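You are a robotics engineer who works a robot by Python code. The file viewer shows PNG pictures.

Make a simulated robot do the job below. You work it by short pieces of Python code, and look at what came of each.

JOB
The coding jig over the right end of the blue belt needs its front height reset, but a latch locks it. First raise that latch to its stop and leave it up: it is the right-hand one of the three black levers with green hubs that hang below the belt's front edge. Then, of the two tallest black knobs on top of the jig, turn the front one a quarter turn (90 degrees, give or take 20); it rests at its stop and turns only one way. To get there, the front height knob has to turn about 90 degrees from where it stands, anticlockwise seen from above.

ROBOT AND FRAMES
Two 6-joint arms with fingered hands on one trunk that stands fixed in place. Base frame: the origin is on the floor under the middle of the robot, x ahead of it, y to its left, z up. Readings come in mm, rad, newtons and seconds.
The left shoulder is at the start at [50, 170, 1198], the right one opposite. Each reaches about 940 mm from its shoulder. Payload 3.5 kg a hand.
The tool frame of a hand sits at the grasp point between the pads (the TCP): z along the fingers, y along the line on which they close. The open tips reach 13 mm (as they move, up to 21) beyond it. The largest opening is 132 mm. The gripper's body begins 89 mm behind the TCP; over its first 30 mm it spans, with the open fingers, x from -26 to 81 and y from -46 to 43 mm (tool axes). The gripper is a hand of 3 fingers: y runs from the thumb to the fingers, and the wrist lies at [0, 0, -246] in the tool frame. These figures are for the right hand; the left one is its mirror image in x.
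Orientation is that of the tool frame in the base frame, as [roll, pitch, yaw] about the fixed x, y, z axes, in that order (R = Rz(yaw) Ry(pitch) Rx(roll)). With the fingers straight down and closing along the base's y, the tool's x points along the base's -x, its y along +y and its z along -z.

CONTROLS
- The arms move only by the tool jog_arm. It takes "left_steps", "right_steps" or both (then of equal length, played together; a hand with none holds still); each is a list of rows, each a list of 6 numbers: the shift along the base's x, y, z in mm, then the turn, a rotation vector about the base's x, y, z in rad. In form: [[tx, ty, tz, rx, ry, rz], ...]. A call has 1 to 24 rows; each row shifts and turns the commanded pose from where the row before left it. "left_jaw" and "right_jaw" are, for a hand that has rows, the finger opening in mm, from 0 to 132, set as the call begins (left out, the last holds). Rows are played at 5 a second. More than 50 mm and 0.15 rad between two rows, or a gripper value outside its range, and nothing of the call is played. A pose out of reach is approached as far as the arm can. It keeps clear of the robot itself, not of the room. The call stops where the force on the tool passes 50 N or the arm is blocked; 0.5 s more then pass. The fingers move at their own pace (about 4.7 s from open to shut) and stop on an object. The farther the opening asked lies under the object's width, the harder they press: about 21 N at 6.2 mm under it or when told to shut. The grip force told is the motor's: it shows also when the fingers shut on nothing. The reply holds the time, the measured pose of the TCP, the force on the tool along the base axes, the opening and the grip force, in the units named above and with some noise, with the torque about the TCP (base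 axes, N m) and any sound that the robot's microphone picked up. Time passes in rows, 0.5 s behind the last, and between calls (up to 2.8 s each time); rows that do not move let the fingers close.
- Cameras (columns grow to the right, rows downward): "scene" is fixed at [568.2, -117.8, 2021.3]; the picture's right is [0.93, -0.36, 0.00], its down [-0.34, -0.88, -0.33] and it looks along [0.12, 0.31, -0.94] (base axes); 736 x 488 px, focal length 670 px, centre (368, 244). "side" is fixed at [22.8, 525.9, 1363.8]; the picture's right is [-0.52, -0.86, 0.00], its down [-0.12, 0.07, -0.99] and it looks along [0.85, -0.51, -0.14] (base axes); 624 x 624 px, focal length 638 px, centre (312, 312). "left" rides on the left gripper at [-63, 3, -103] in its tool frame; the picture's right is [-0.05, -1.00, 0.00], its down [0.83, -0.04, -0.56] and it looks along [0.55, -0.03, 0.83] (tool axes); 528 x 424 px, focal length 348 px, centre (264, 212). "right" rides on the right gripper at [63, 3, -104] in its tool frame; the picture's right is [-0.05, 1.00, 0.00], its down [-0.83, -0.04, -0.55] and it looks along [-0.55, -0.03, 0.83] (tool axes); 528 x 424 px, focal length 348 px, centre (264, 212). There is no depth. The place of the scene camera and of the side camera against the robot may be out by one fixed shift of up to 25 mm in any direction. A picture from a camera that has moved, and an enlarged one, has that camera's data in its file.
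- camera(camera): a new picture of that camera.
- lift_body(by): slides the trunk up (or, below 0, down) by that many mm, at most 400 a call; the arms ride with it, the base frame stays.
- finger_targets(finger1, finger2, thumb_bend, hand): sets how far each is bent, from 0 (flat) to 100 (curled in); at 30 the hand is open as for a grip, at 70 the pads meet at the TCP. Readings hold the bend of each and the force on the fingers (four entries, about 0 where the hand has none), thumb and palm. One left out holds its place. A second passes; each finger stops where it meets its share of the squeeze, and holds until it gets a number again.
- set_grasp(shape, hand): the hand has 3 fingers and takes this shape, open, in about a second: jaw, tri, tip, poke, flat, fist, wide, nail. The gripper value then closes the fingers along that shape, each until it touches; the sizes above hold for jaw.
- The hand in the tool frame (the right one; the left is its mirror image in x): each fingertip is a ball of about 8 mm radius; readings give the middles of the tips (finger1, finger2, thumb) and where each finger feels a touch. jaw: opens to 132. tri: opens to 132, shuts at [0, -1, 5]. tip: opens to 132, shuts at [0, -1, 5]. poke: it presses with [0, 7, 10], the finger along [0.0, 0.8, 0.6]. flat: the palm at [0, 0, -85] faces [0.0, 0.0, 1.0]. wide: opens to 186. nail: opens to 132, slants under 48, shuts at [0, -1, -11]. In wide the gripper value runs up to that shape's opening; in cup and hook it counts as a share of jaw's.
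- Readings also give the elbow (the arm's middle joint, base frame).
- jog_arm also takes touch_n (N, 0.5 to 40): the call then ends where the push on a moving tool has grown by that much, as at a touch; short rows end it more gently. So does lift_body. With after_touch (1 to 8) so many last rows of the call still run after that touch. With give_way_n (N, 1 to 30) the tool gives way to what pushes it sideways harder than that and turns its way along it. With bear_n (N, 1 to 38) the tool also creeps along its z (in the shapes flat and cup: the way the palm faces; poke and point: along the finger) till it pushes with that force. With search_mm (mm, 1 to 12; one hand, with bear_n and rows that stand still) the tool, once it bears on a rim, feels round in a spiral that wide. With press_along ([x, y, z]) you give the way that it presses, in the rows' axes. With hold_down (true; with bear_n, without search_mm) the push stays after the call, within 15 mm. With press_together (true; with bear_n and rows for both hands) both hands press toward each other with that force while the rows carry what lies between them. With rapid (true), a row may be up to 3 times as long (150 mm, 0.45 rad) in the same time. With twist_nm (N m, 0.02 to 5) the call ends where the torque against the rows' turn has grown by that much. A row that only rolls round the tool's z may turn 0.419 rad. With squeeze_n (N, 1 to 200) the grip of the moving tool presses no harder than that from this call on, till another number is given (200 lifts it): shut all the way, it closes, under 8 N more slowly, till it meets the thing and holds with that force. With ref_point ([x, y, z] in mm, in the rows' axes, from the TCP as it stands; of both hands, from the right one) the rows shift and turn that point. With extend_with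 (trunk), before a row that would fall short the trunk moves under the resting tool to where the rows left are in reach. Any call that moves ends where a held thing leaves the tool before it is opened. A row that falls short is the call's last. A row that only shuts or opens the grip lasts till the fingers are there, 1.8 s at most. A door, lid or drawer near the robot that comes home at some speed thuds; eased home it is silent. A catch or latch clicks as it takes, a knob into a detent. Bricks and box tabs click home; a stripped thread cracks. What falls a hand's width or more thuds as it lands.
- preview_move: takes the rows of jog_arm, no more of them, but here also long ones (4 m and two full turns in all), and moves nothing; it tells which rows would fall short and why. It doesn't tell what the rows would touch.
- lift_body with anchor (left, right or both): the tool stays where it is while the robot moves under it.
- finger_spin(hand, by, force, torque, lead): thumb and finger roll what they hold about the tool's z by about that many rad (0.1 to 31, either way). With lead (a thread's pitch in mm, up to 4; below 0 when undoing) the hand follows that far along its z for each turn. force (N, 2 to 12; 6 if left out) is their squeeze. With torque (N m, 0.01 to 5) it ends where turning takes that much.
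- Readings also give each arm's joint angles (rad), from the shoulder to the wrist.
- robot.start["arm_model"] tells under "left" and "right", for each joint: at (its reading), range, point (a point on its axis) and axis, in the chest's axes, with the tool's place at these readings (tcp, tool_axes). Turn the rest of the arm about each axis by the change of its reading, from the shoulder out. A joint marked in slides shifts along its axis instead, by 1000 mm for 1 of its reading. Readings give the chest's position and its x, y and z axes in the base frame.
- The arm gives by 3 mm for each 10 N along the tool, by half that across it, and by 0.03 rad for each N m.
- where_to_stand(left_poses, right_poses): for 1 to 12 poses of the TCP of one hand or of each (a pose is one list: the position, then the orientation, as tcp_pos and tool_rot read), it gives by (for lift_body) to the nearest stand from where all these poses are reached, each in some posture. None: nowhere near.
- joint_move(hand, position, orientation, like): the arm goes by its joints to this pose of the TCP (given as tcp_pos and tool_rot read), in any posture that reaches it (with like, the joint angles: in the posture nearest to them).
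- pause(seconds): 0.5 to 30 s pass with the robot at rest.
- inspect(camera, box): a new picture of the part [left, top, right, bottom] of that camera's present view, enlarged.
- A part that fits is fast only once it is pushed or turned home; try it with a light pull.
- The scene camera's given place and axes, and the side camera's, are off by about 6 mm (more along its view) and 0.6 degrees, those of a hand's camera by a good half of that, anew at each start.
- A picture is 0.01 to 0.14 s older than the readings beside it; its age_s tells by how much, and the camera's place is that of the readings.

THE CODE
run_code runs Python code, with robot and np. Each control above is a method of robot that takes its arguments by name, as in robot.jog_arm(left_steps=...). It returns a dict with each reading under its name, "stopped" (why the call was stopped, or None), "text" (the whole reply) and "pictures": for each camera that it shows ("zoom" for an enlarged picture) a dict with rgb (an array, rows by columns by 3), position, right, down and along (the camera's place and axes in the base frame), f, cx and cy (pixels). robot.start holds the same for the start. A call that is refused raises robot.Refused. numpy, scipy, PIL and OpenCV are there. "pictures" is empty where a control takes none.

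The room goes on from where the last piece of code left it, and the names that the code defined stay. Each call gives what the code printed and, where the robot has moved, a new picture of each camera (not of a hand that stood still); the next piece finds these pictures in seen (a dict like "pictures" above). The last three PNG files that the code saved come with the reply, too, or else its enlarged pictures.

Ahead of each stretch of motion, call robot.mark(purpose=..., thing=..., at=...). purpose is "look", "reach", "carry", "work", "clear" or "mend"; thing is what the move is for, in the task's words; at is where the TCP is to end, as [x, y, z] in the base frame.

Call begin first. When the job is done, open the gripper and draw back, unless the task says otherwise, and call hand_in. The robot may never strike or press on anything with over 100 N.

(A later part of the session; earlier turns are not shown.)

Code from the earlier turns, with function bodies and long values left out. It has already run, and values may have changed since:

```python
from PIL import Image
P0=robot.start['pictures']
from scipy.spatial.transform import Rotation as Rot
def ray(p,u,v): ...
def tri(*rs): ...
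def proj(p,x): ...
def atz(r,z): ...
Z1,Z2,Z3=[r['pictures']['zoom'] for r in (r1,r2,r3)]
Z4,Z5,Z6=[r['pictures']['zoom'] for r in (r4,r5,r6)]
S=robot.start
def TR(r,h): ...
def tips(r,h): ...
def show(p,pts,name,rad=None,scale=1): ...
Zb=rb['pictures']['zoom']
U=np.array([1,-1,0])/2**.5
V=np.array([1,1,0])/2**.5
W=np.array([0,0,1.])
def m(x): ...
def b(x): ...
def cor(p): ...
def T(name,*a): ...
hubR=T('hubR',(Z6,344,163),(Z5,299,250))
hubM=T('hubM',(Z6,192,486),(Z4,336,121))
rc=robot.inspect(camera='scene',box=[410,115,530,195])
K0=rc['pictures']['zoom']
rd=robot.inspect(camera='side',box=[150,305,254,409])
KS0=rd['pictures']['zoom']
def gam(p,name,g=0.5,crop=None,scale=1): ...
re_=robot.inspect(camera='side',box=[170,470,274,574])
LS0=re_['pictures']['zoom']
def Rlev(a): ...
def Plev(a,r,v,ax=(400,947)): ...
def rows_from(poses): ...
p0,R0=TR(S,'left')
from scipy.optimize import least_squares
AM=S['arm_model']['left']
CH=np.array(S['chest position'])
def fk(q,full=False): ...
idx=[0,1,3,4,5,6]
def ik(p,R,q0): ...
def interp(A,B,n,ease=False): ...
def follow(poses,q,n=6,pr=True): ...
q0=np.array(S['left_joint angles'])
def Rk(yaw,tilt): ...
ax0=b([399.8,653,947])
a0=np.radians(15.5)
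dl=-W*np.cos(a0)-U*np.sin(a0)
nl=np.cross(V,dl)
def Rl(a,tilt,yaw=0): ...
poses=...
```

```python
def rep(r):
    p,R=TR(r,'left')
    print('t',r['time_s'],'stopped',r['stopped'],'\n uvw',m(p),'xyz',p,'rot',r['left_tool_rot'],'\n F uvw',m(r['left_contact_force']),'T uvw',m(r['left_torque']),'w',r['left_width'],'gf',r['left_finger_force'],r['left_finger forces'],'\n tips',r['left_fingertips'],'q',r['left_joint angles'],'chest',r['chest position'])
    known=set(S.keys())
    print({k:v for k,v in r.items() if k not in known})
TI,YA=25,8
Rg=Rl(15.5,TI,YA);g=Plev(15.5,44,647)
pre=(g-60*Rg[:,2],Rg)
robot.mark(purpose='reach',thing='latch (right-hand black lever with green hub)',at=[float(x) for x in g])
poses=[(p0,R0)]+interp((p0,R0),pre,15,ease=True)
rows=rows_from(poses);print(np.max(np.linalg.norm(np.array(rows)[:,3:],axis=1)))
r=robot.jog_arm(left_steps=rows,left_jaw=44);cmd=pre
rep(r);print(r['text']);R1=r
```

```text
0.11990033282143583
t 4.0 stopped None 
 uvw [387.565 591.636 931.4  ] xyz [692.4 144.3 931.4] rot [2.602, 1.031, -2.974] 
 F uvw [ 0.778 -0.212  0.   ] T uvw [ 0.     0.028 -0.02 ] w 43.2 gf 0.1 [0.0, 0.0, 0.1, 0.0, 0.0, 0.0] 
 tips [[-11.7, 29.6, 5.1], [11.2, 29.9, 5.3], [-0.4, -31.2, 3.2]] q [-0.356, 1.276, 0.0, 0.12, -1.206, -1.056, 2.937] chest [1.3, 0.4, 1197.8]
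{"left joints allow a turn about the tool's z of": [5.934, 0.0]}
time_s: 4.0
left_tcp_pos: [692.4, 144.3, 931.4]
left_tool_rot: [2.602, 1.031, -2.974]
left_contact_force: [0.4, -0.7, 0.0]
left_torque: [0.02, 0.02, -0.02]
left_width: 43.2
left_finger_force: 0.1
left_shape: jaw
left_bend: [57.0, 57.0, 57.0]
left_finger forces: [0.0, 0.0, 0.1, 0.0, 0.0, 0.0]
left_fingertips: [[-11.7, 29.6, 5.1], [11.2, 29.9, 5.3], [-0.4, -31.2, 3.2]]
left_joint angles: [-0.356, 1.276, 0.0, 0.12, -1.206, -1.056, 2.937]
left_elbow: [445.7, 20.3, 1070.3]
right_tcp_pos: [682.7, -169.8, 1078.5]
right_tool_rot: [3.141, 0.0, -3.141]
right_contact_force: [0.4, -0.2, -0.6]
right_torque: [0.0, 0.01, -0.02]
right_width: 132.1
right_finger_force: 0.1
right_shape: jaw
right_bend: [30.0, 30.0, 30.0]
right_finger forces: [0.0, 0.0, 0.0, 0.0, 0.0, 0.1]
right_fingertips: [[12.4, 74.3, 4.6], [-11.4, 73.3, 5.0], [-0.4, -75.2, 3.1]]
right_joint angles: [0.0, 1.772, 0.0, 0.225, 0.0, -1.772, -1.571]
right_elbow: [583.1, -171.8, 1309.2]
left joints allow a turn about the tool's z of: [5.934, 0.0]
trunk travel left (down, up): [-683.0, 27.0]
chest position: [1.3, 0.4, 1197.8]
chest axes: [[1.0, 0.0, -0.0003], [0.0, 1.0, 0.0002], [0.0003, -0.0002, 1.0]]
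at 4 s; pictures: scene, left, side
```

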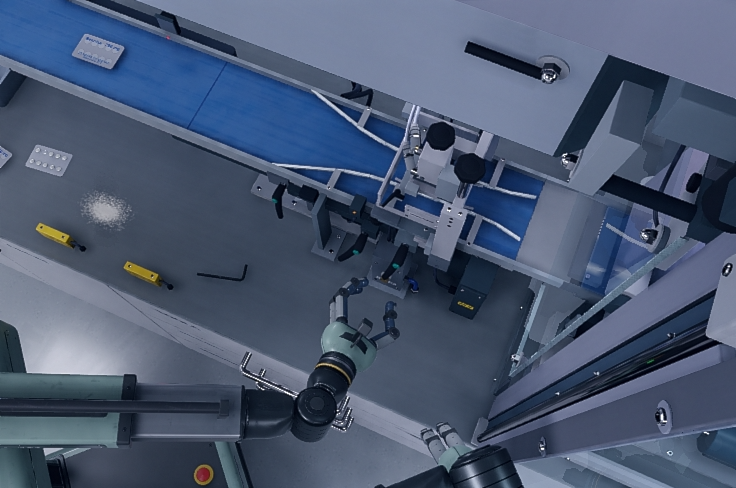

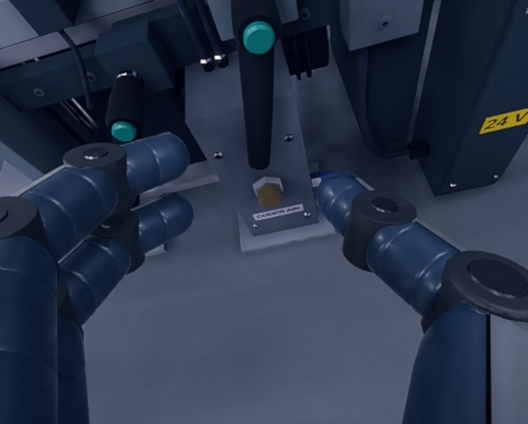

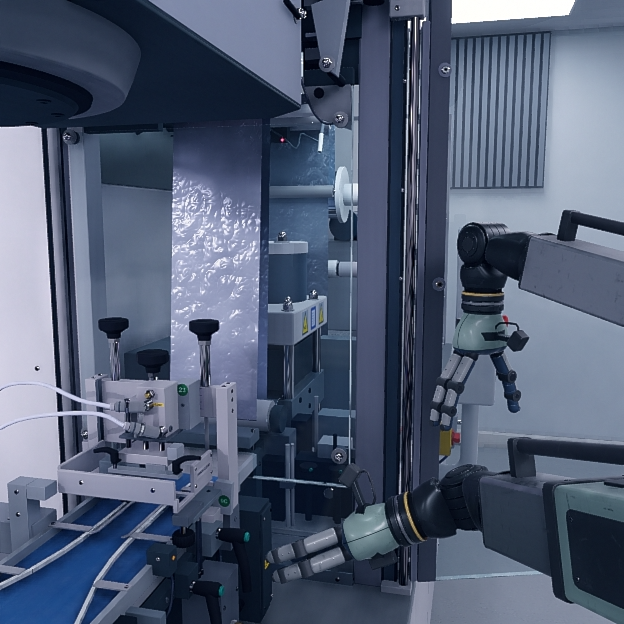

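```python
L1=seen['left']
rz=robot.inspect(camera='left',box=[100,0,364,212]);L1z=rz['pictures']['zoom']
pts=[hubR,hubM,b([381.4,648.3,880.9]),b([401.8,668.75,869.3]),b([462.2,692.5,938.6]),b([519.8,668.5,767.7])]
for x in pts: print(proj(L1,x),proj(L1z,x))
def green(p,near,rad=40):
    a=p['rgb'].astype(int);mk=(a[...,1]>a[...,0]+35)&(a[...,1]>a[...,2]-22)
    yy,xx=np.nonzero(mk);k=np.hypot(xx-near[0],yy-near[1])<rad
    return xx[k].mean(),yy[k].mean()
gp=green(L1z,proj(L1z,hubR),60);print(gp)
T('hubR',(L1z,*gp),(Z6,344,163),(Z5,299,250))
T('hubR',(L1z,*gp),(Z6,344,163))
q=dict(L1z);q['rgb']=(255*(L1z['rgb']/255.)**.6).astype(np.uint8)
show(q,pts+tips(R1,'left'),'a.png',scale=2)
ra=robot.inspect(camera='side',box=[205,510,309,614]);Za=ra['pictures']['zoom']
show(cor(Za),tips(R1,'left'),'b.png',8)
rb=robot.inspect(camera='scene',box=[320,240,440,330]);Zb=rb['pictures']['zoom']
show(cor(Zb),tips(R1,'left'),'c.png',8)
```

```text
[270.07   43.113] [340.138  86.274]
[132.317 130.934] [ 64.672 261.891]
[263.023 162.227] [326.047 324.468]
[295.71  139.939] [391.41  279.898]
[395.972 -30.921] [591.906 -61.773]
[455.511 187.5  ] [710.967 375.007]
(np.float64(317.2709846064479), np.float64(74.86523380772582))
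hubR [742.645 179.85  949.249] uvw [397.956 652.302 949.249] [2.3, 0.9, 2.4]
hubR [741.051 181.11  950.106] uvw [395.938 652.066 950.106] [0.8, 0.8]
at 4 s; pictures: a.png, b.png, c.png
```

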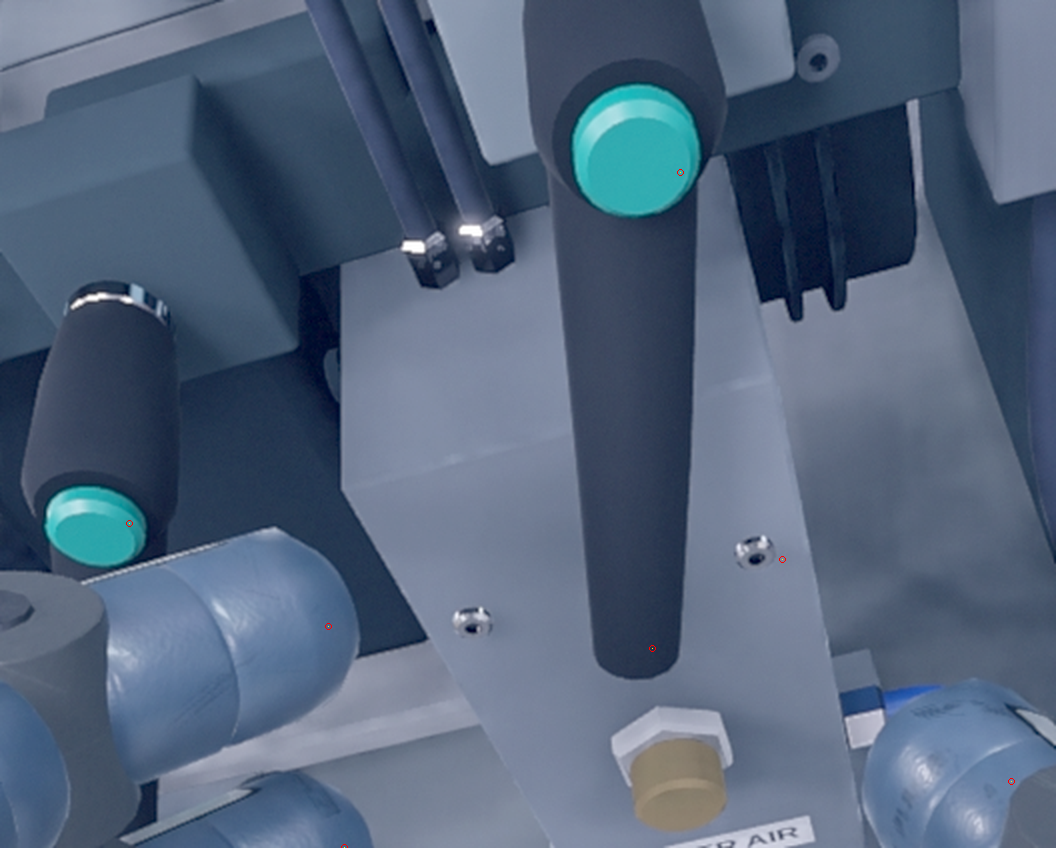

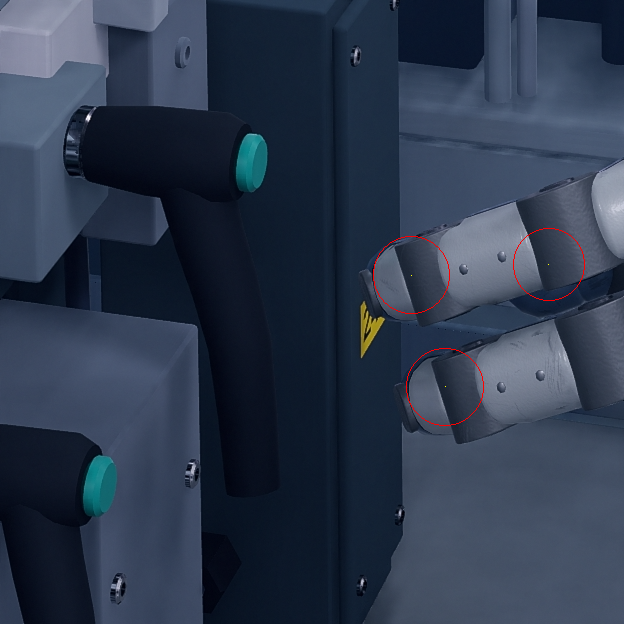

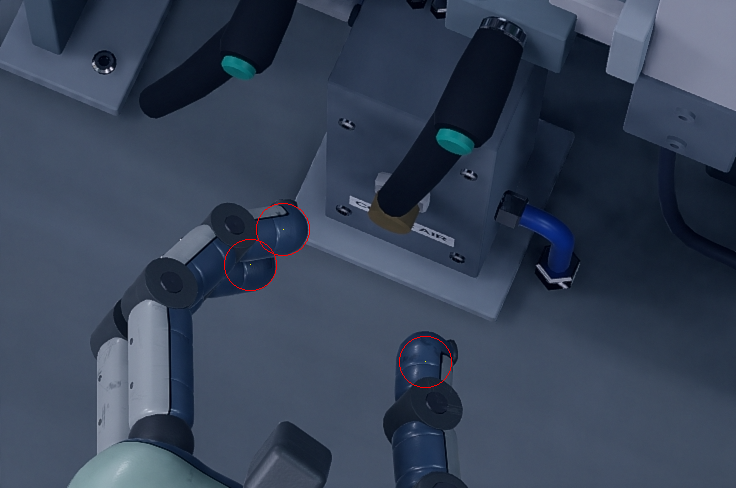

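```python
AX=(399.5,948.0)
g=Plev(15.5,44,651.5,AX)
pn,Rn=TR(R1,'left')
poses=[(pn,Rg)]+interp((pn,Rg),(g,Rg),6,ease=True)
r=robot.jog_arm(left_steps=rows_from(poses),left_jaw=32)
rep(r)
if r['stopped'] is None and np.linalg.norm(r['left_contact_force'])<4:
    r=robot.jog_arm(left_steps=[[0]*6],left_jaw=0,squeeze_n=18)
    rep(r)
R2=r
ra=robot.inspect(camera='side',box=[190,510,294,614]);Za=ra['pictures']['zoom'];gam(Za,'a.png',.7)
rb=robot.inspect(camera='scene',box=[330,225,450,315]);Zb=rb['pictures']['zoom'];gam(Zb,'b.png',.7)
```

```text
t 5.8 stopped None 
 uvw [386.646 651.387 907.7  ] xyz [734.  187.2 907.7] rot [2.601, 1.03, -2.976] 
 F uvw [-0.99 -0.   -0.5 ] T uvw [0.   0.   0.02] w 32.5 gf 0.1 [0.0, 0.1, 0.0, 0.0, 0.1, 0.1] 
 tips [[-12.2, 23.8, 4.7], [12.0, 23.7, 4.9], [-0.2, -25.0, 3.6]] q [-0.255, 1.248, 0.0, 0.154, -1.23, -0.956, 2.929] chest [1.4, 0.4, 1197.8]
{"left joints allow a turn about the tool's z of": [5.934, 0.0]}
t 7.9 stopped None 
 uvw [386.01  652.589 906.5  ] xyz [734.4 188.5 906.5] rot [2.6, 1.031, -2.974] 
 F uvw [-0.778  2.192 -0.3  ] T uvw [-0.007 -0.007  0.08 ] w 8.8 gf 18.3 [7.2, 7.8, 0.0, 0.0, 15.8, 0.1] 
 tips [[-11.2, 7.8, 4.9], [11.8, 8.3, 5.0], [-0.3, -14.9, 3.3]] q [-0.253, 1.248, 0.0, 0.155, -1.23, -0.956, 2.929] chest [1.7, 0.7, 1197.8]
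{'left_mean force': [0.56, 0.4, -0.02], 'left_touch': [[-11.5, 4.5, 1.8], [12.1, 2.3, 2.7], [-0.1, -8.8, 1.5]], 'right_mean force': [-0.12, -0.04, 0.12], "left joints allow a turn about the tool's z of": [5.934, 0.0]}
at 8 s; pictures: scene, left, side, a.png, b.png
```

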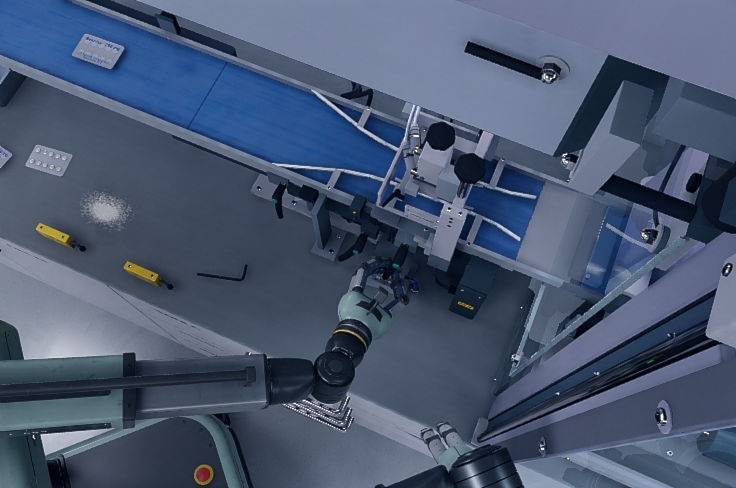

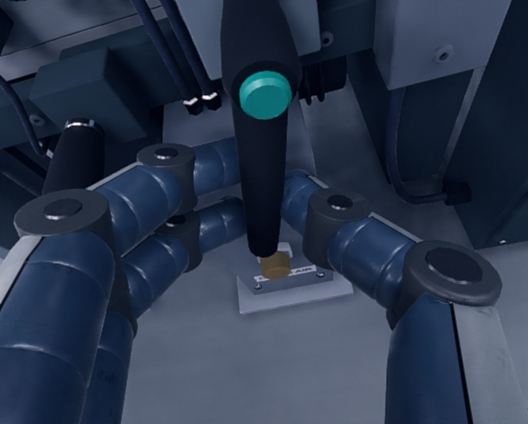

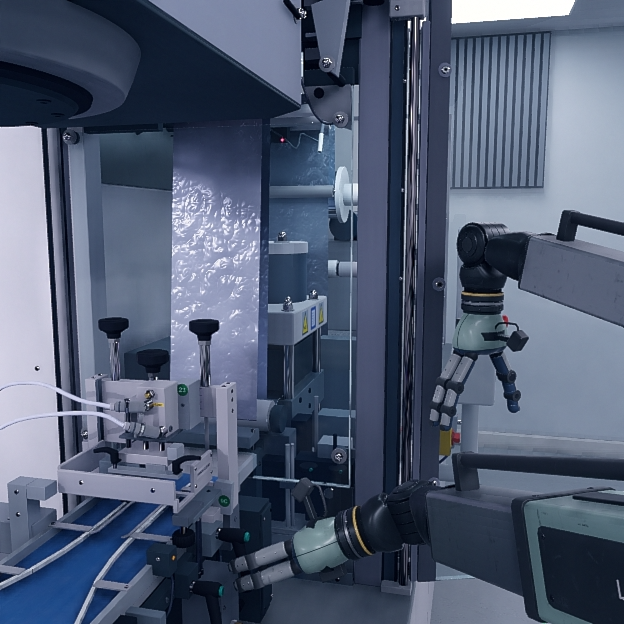

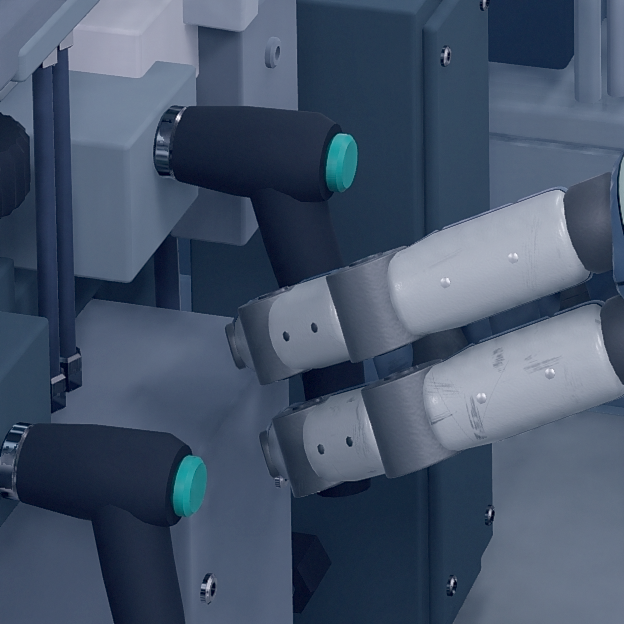

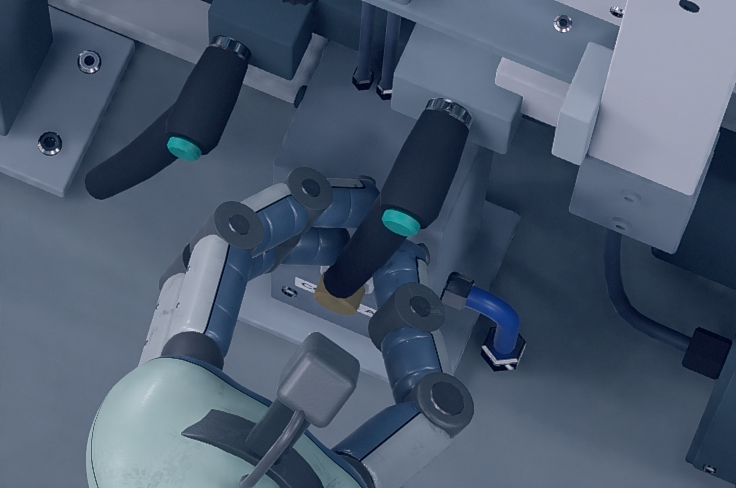

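```python
hub=b([AX[0],652,AX[1]])
def lev_state(r):
    p,R=TR(r,'left');d=m(p-hub);a=np.degrees(np.arctan2(-d[0],-d[2]))
    F=np.array(r.get('left_mean force',r['left_contact_force']));tq=np.array(r['left_torque'])+np.cross(p-hub,F)
    er=b([d[0],0,d[2]]);er/=np.linalg.norm(er);et=np.cross(V,er)
    print('angle',round(a,1),'r',round(np.hypot(d[0],d[2]),1),'Ft',round(F@et,1),'Fr',round(F@er,1),'Fv',round(F@V,1),'axis torque',round(tq@V,3))
robot.mark(purpose='work',thing='latch: raise it to its stop',at=[float(x) for x in Plev(100,44,652,AX)])
p,R=TR(R2,'left')
rows=[[0,0,0]+[float(x) for x in V*np.radians(5)]]*6
r=robot.jog_arm(left_steps=rows,ref_point=[float(x) for x in hub-p],touch_n=13)
rep(r);lev_state(r);R3=r
ra=robot.inspect(camera='side',box=[190,510,294,614]);Za=ra['pictures']['zoom'];gam(Za,'a.png',.7)
rb=robot.inspect(camera='scene',box=[330,225,450,315]);Zb=rb['pictures']['zoom'];gam(Zb,'b.png',.7)
```

```text
t 9.3 stopped stopped in row 5 (left hand): the force on the tool changed by as much as was asked; the commanded pose now lies on the row's line, as far along as the tool got 
 uvw [384.808 652.942 909.2  ] xyz [733.8 189.6 909.2] rot [2.339, 0.891, 3.084] 
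 F uvw [ 3.465  0.919 -0.3  ] T uvw [-0.064 -0.163  0.07 ] w 8.6 gf 17.7 [9.0, 6.7, 0.0, 0.0, 18.3, 0.0] 
 tips [[-11.2, 7.8, 4.9], [12.1, 4.9, 3.4], [-0.9, -18.6, 4.0]] q [-0.271, 1.26, 0.0, 0.169, -1.218, -1.056, 2.731] chest [1.7, 0.3, 1197.9]
{'left_touch': [[-11.5, 3.4, 2.2], [9.8, -2.4, 1.6], [2.3, -11.6, 2.2]], "left joints allow a turn about the tool's z of": [5.76, -0.175], 'stopped in row 5 (left hand)': "the force on the tool changed by as much as was asked; the commanded pose now lies on the row's line, as far along as the tool got"}
angle 20.7 r 41.5 Ft -3.3 Fr -0.9 Fv 0.9 axis torque -139.006
at 9 s; pictures: scene, left, side, a.png, b.png
```

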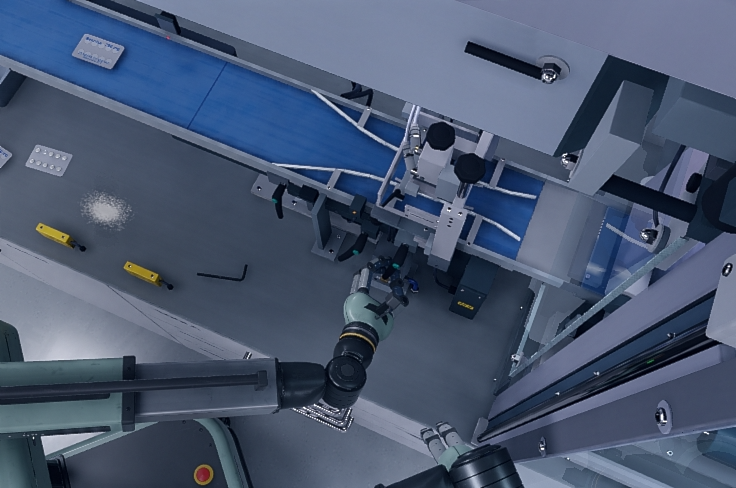

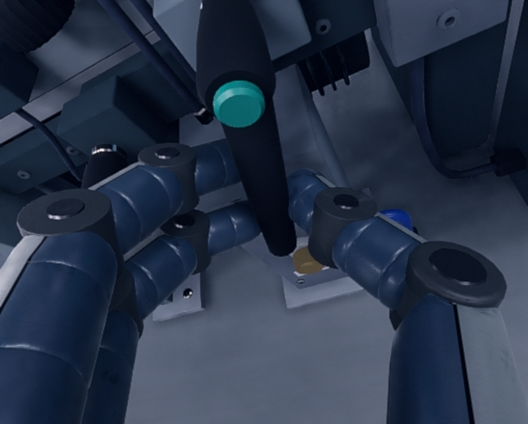

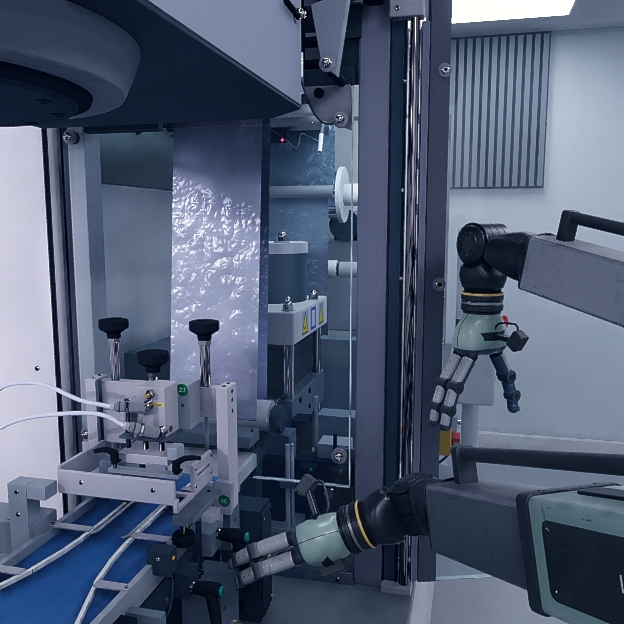

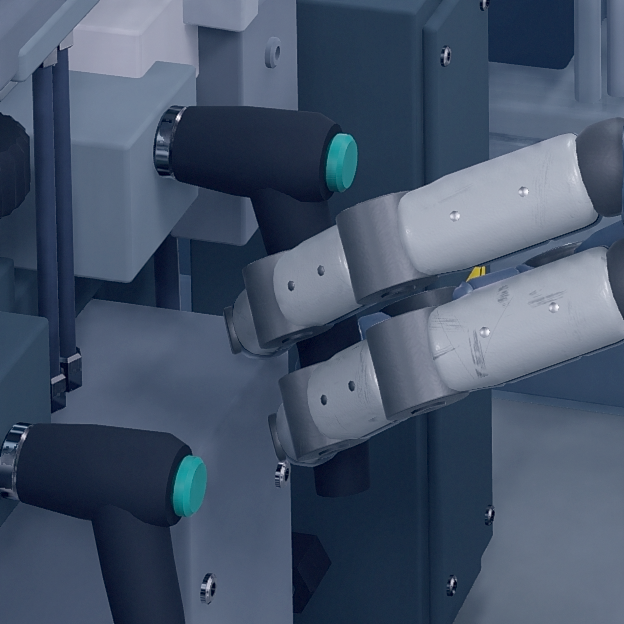

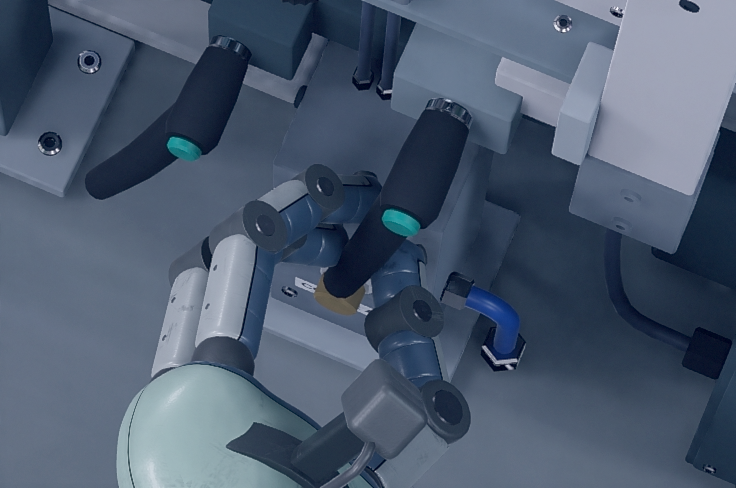

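```python
def lev_state(r,pt=None):
    p,R=TR(r,'left');c=p if pt is None else pt
    d=m(c-hub);a=np.degrees(np.arctan2(-d[0],-d[2]))
    F=np.array(r.get('left_mean force',r['left_contact_force']));tq=np.array(r['left_torque'])+np.cross(p-hub,F)/1000
    er=b([d[0],0,d[2]]);er/=np.linalg.norm(er);et=np.cross(V,er)
    print('angle',round(a,1),'r',round(np.hypot(d[0],d[2]),1),'v',round(m(c)[1],1),'Ft',round(F@et,1),'Fr',round(F@er,1),'Fv',round(F@V,1),'axis torque',round(tq@V,3))
robot.mark(purpose='work',thing='latch: raise it to its stop',at=[float(x) for x in Plev(-75,55,652,AX)])
cur=TR(R3,'left')
mid=(Plev(12,44,652,AX),Rl(16.5,TI,YA))
poses=[cur]+interp(cur,mid,3)+[(Plev(a,45,652,AX),mid[1]) for a in (7,2,-3,-8)]
r=robot.jog_arm(left_steps=rows_from(poses),touch_n=15)
rep(r);lev_state(r);R4=r
ra=robot.inspect(camera='side',box=[190,510,294,614]);Za=ra['pictures']['zoom'];gam(Za,'a.png',.7)
rb=robot.inspect(camera='scene',box=[330,225,450,315]);Zb=rb['pictures']['zoom'];gam(Zb,'b.png',.7)
```

```text
t 11.2 stopped None 
 uvw [401.142 653.155 905.2  ] xyz [745.5 178.2 905.2] rot [2.574, 1.02, -2.988] 
 F uvw [-6.859  2.899  4.7  ] T uvw [-0.057 -0.24   0.08 ] w 8.1 gf 18.1 [11.5, 10.8, 0.0, 0.1, 17.5, 0.1] 
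 tips [[-12.0, 11.4, 6.0], [12.0, 6.3, 3.4], [-0.1, -13.6, 3.2]] q [-0.269, 1.255, 0.0, 0.171, -1.222, -0.988, 2.913] chest [-1.7, 0.5, 1198.5]
{'left_touch': [[-12.4, 9.1, 2.4], [9.9, 0.6, 3.7], [2.5, -9.1, 2.1]], "left joints allow a turn about the tool's z of": [5.934, 0.0]}
angle -2.2 r 42.8 v 653.2 Ft 6.7 Fr -5.0 Fv 2.9 axis torque 0.045
at 11 s; pictures: scene, left, side, a.png, b.png
```

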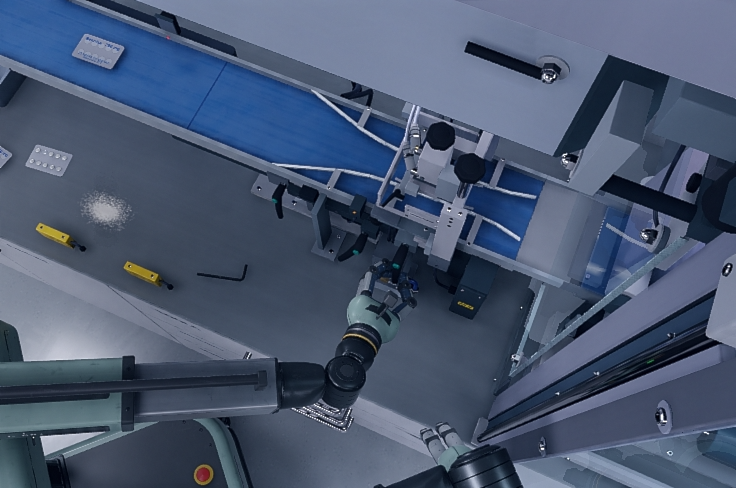

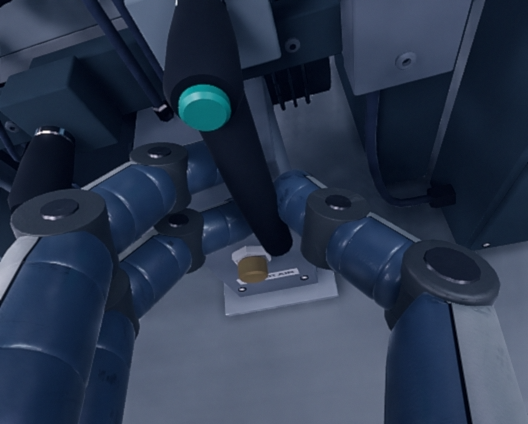

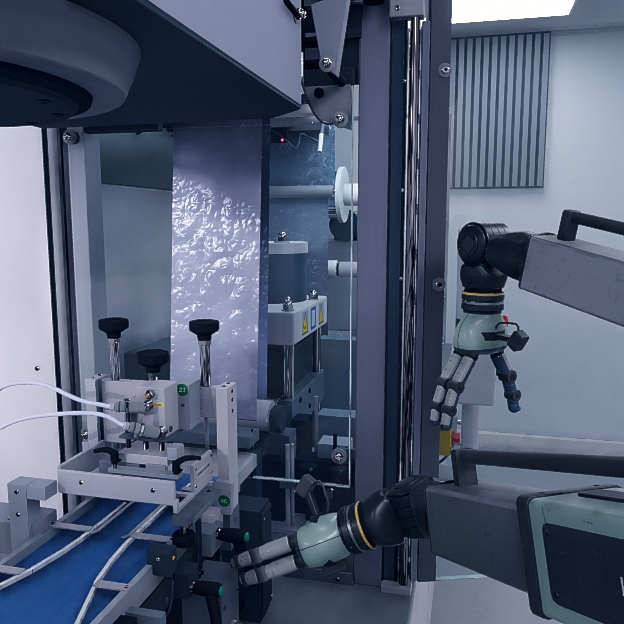

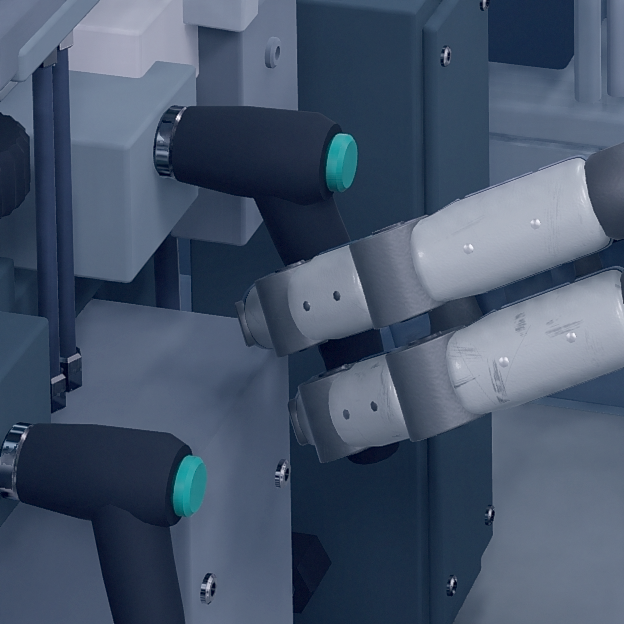

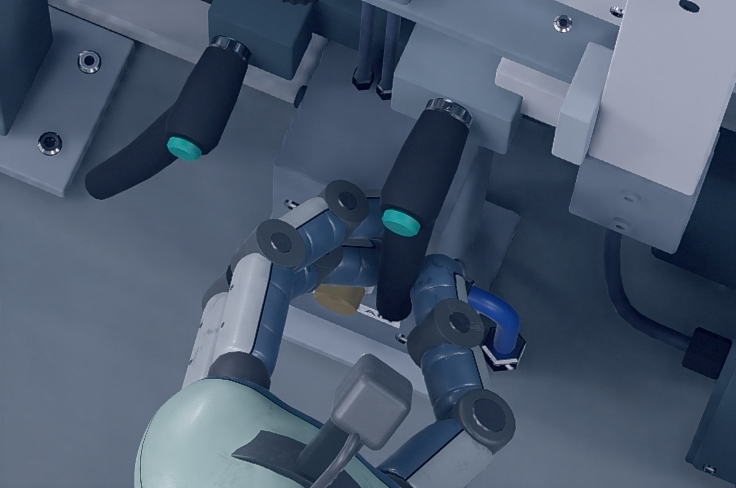

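```python
cur=TR(R4,'left');Rp=Rl(16.5,TI,YA)
print([m(t) for t in tips(R4,'left')])
t1=np.array([-11.7,29.6,5.1])
def Ppush(ac,rr=52,v=654): return (Plev(ac,rr,v,AX)-Rp@t1,Rp)
A=Ppush(8)
poses=[cur]+[(cur[0]+(A[0]-cur[0])*s,Rp) for s in (0.02,0.08,0.18,0.31,0.46,0.63,0.81,1.0)]+[Ppush(a) for a in (3,-2,-7,-12,-17,-22)]
print(robot.preview_move(left_steps=rows_from(poses+[Ppush(a) for a in (-40,-60,-80,-100)]))['text'])
r=robot.jog_arm(left_steps=rows_from(poses),left_jaw=44,touch_n=8)
rep(r);lev_state(r,tips(r,'left')[0]);R5=r
def lookL():
    global Za,Zb
    ra=robot.inspect(camera='side',box=[200,490,304,594]);Za=ra['pictures']['zoom'];gam(Za,'a.png',.7)
    rb=robot.inspect(camera='scene',box=[350,225,470,315]);Zb=rb['pictures']['zoom'];gam(Zb,'b.png',.7)
lookL()
```

```text
[array([393.953, 665.069, 915.985]), array([391.409, 651.946, 895.247]), array([414.076, 654.323, 900.047])]
every row is in reach
left fingertips at the last pose, as now bent (base frame): [[795.0, 127.0, 951.0], [784.0, 120.0, 930.0], [801.0, 105.0, 935.0]]
t 15.6 stopped None 
 uvw [446.538 639.437 882.5  ] xyz [767.9 136.4 882.5] rot [2.56, 1.024, -3.019] 
 F uvw [-1.556  0.424 -0.5  ] T uvw [-0.042  0.     0.   ] w 44.1 gf 0.0 [0.8, 0.0, 0.0, 0.0, 0.0, 0.1] 
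 tips [[-12.5, 29.5, 5.5], [12.0, 30.9, 5.1], [0.0, -30.9, 3.4]] q [-0.326, 1.234, 0.0, 0.206, -1.239, -1.018, 2.953] chest [0.3, -0.2, 1197.9]
{'left_touch': [[-15.5, 26.0, 1.5], None, None], "left joints allow a turn about the tool's z of": [5.934, 0.0]}
angle -25.4 r 54.0 v 653.8 Ft 1.6 Fr -0.2 Fv 0.4 axis torque 0.125
at 16 s; pictures: scene, left, side, a.png, b.png
```

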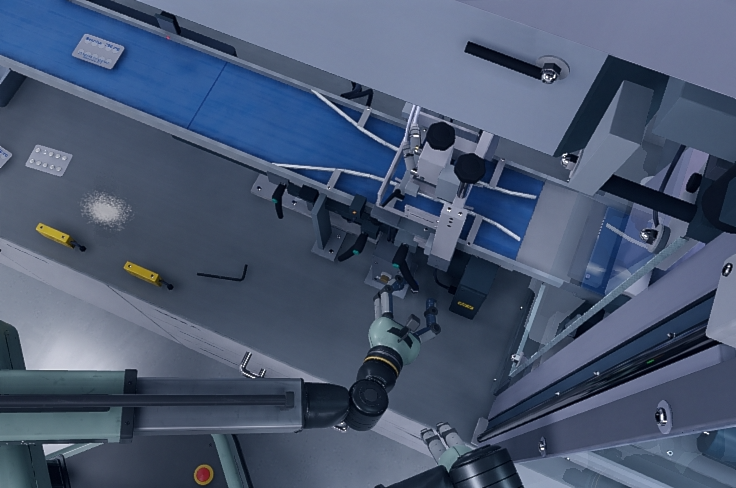

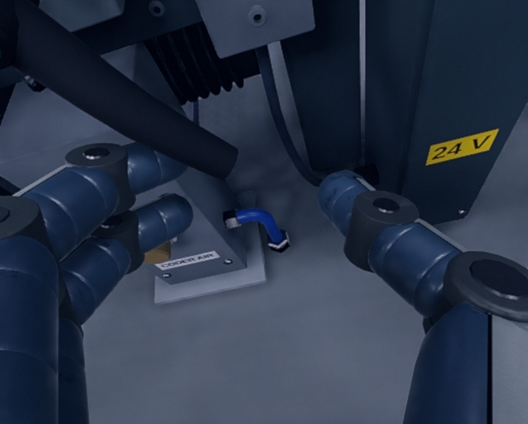

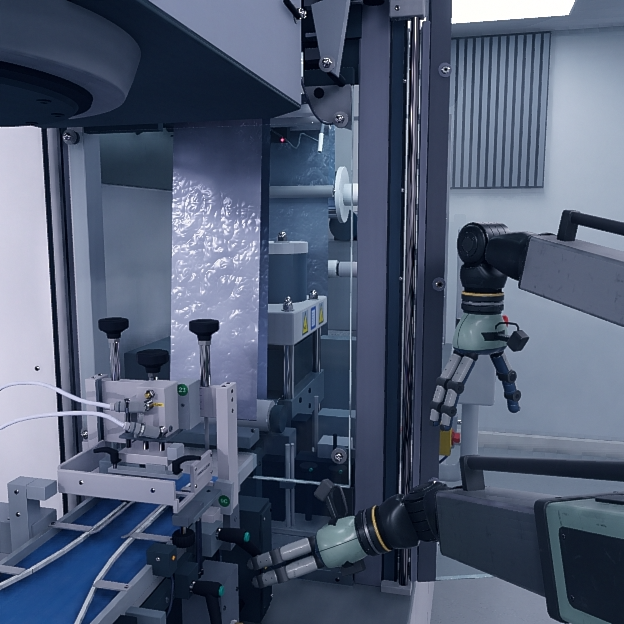

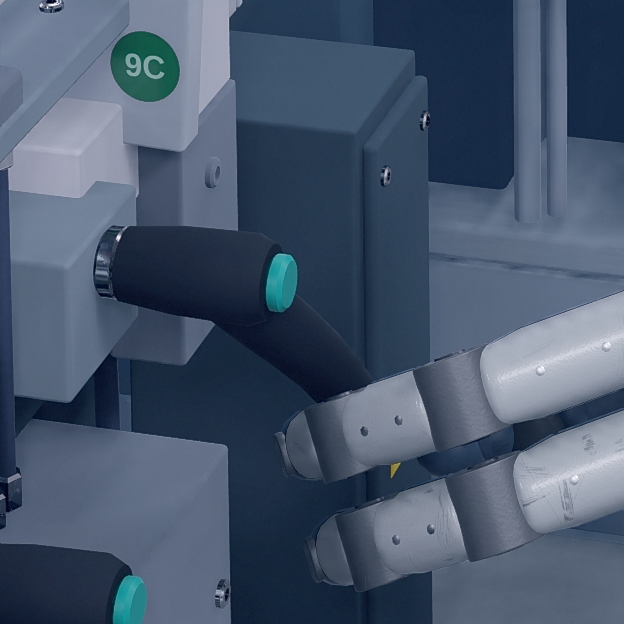

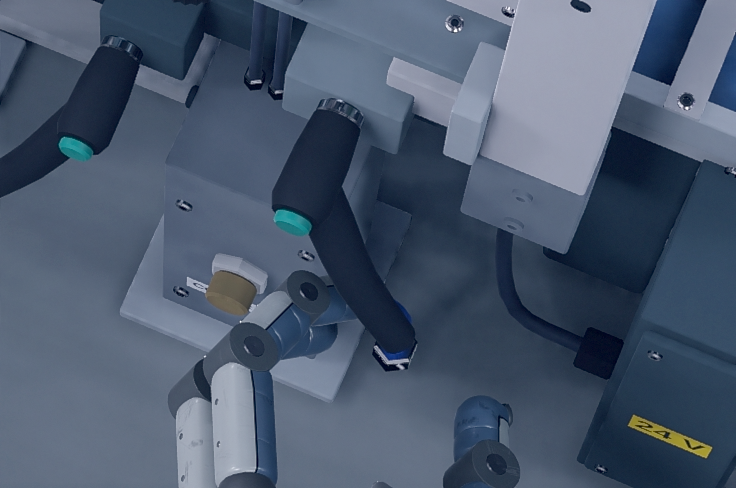

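```python
cur=TR(R5,'left');Rp=cur[1]
tp=tips(R5,'left')[0];t1=Rp.T@(tp-cur[0])
poses=[cur]+[Ppush(a,54,654) for a in np.arange(-30,-101,-5)]
r=robot.jog_arm(left_steps=rows_from(poses),touch_n=6)
rep(r);lev_state(r,tips(r,'left')[0]);R6=r
lookL()
```

```text
t 17.4 stopped stopped in row 6 (left hand): the force on the tool changed by as much as was asked; the commanded pose now lies on the row's line, as far along as the tool got 
 uvw [460.539 639.861 892.4  ] xyz [778.1 126.8 892.4] rot [2.57, 1.024, -3.01] 
 F uvw [-2.404 -0.283 -3.3  ] T uvw [-0.028 -0.141  0.03 ] w 44.7 gf 0.1 [3.8, 0.0, 0.0, 0.0, 0.0, 0.1] 
 tips [[-12.5, 29.5, 5.5], [12.0, 30.9, 5.1], [0.0, -30.9, 3.4]] q [-0.337, 1.255, 0.0, 0.215, -1.225, -1.031, 2.937] chest [0.5, -0.1, 1198.0]
{'left_touch': [[-17.3, 34.0, -2.2], None, None], "left joints allow a turn about the tool's z of": [5.934, 0.0], 'stopped in row 6 (left hand)': "the force on the tool changed by as much as was asked; the commanded pose now lies on the row's line, as far along as the tool got"}
angle -43.5 r 53.8 v 654.2 Ft 4.0 Fr 0.7 Fv -0.3 axis torque 0.194
at 17 s; pictures: scene, left, side, a.png, b.png
```

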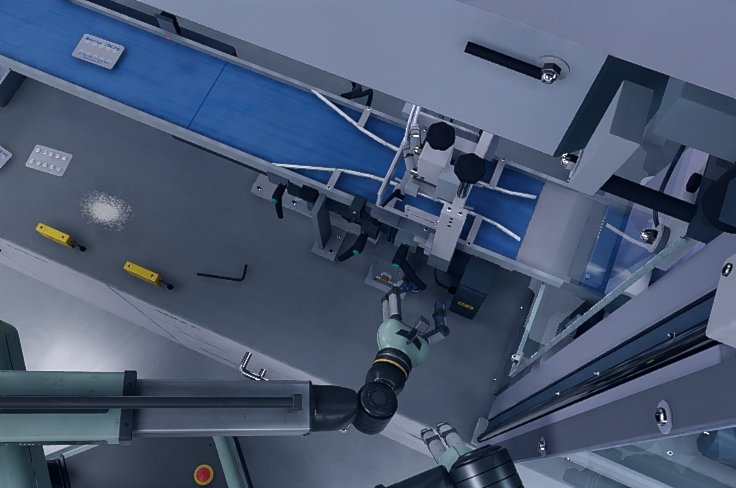

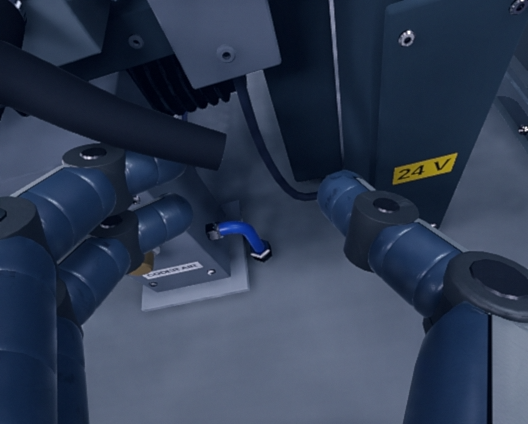

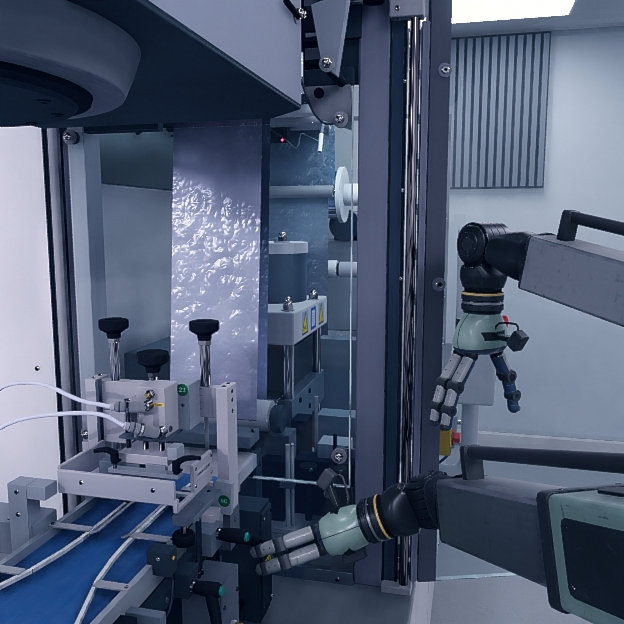

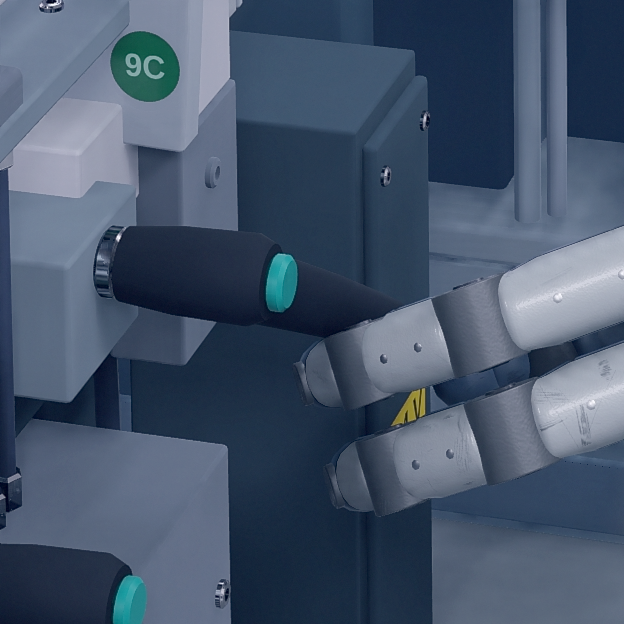

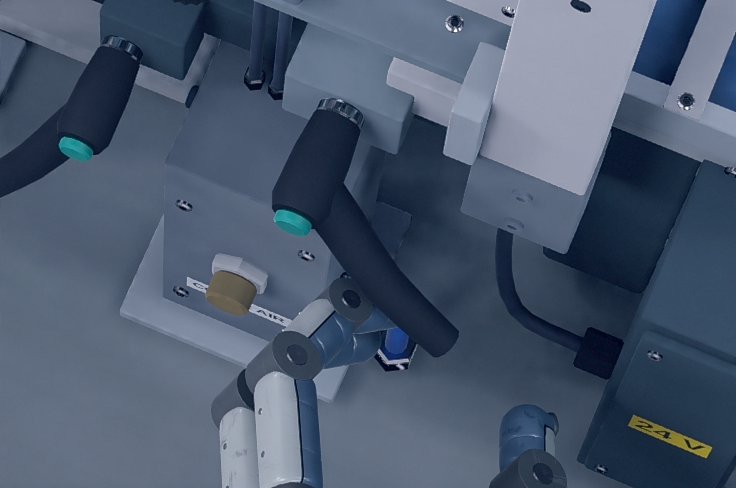

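```python
def lever_angle(p,uv):
    best=min((np.linalg.norm(proj(cor(p),Plev(a,68.6,648.2,(399.8,947)))-uv),a) for a in np.arange(-120,30,.25));return best
print(lever_angle(Zb,np.array([448,344])))
Zb6=Zb
cur=TR(R6,'left');Rp=cur[1]
tp=tips(R6,'left')[0];t1=Rp.T@(tp-cur[0])
poses=[cur]+[Ppush(a,53.8,654.2) for a in np.arange(-45.5,-62,-2)]
r=robot.jog_arm(left_steps=rows_from(poses),touch_n=8)
rep(r);lev_state(r,tips(r,'left')[0]);R7=r
lookL()
```

```text
(np.float64(4.9317465542594885), np.float64(-56.75))
t 18.9 stopped stopped in row 5 (left hand): the force on the tool changed by as much as was asked; the commanded pose now lies on the row's line, as far along as the tool got 
 uvw [462.094 640.285 893.1  ] xyz [779.5 126.  893.1] rot [2.577, 1.025, -3.001] 
 F uvw [-2.758 -0.636 -3.4  ] T uvw [-0.035 -0.134  0.09 ] w 44.7 gf 0.0 [4.6, 0.0, 0.0, 0.2, 0.1, 0.0] 
 tips [[-12.5, 29.5, 5.5], [12.0, 30.9, 5.1], [0.0, -30.9, 3.4]] q [-0.337, 1.255, 0.0, 0.216, -1.222, -1.031, 2.939] chest [0.4, 0.0, 1198.0]
{'left_touch': [[-16.7, 34.3, -1.7], None, None], "left joints allow a turn about the tool's z of": [5.934, 0.0], 'stopped in row 5 (left hand)': "the force on the tool changed by as much as was asked; the commanded pose now lies on the row's line, as far along as the tool got"}
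angle -45.1 r 54.4 v 654.6 Ft 4.4 Fr 0.5 Fv -0.6 axis torque 0.23
at 19 s; pictures: scene, side, a.png, b.png
```

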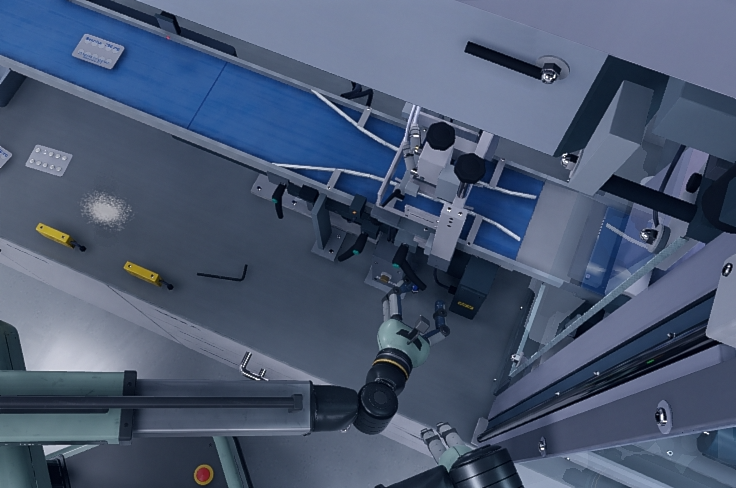

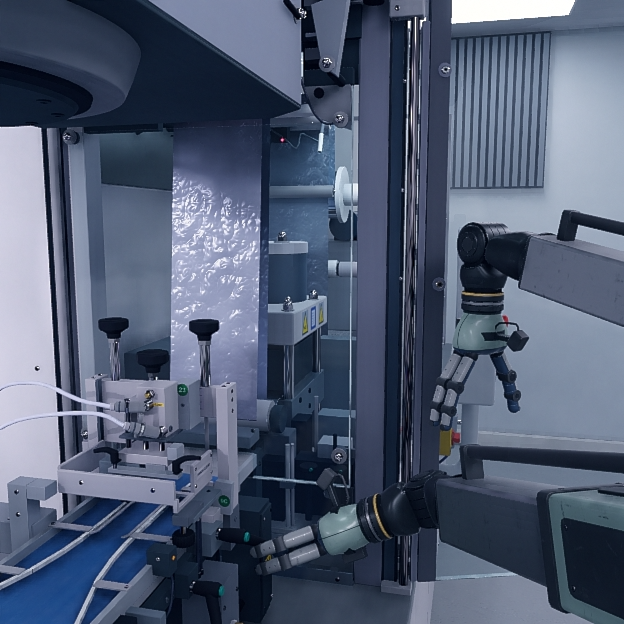

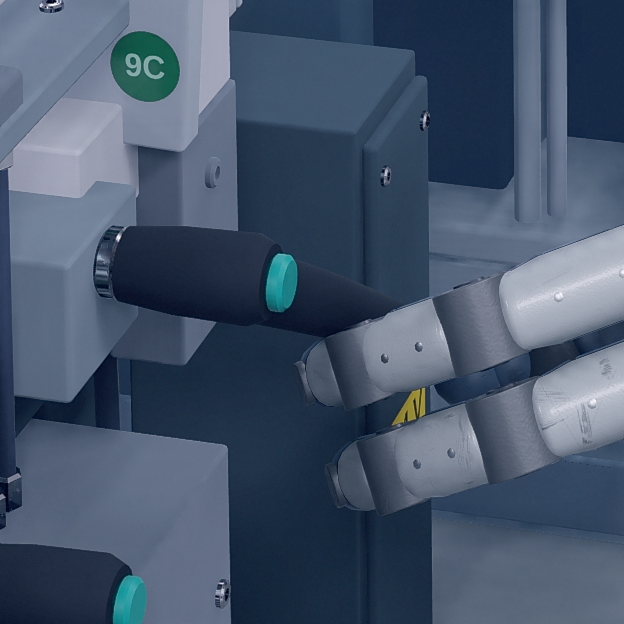

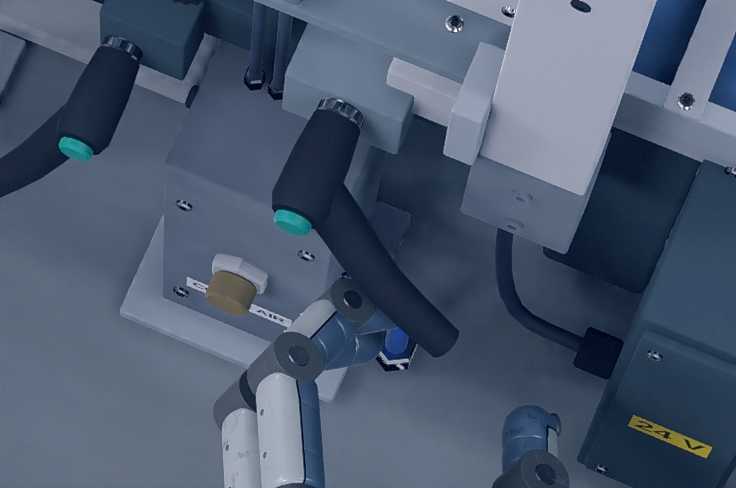

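```python
hc=T('housing corner',(P0['side'],302,107),(P0['scene'],555,157))
T('knob top',(KS0,325,94),(K0,373,313))
T('knob rim mid',(KS0,325,126),(K0,367,326))
rs=robot.inspect(camera='side',box=[0,0,330,330]);Zs=rs['pictures']['zoom'];gam(Zs,'a.png',.5)
for uv in [(302,107),(140,0),(265,118),(85,133),(140,45),(100,15),(50,3)]:
    print(uv,m(atz(ray(cor(P0['side']),*uv),hc[2])))
# arm's top at the start, for its size
T('wrist top',(P0['side'],272,220),(P0['scene'],358,178))
T('handle end',(P0['side'],337,203),(P0['scene'],240,216))
print(fk(q0,True)[2][5])
```

```text
housing corner [ 812.134   56.239 1520.995] uvw [ 534.498  614.033 1520.995] [2.0, 2.0]
knob top [ 844.397  192.682 1225.834] uvw [ 460.832  733.325 1225.834] [0.7, 0.7]
knob rim mid [ 844.3    193.062 1218.444] uvw [ 460.495  733.526 1218.444] [0.5, 0.5]
(302, 107) [ 540.438  613.757 1520.995]
(140, 0) [  89.38   615.471 1520.995]
(265, 118) [ 620.238  694.051 1520.995]
(85, 133) [ 704.992 1064.225 1520.995]
(140, 45) [ 197.285  674.841 1520.995]
(100, 15) [ 112.684  662.375 1520.995]
(50, 3) [  79.422  682.446 1520.995]
wrist top [ 679.353  170.668 1363.831] uvw [ 359.695  601.056 1363.831] [1.4, 1.4]
handle end [ 548.176  167.286 1380.433] uvw [ 269.33   505.908 1380.433] [1.2, 1.2]
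[ 682.137  170.529 1331.451]
at 19 s; pictures: a.png
```

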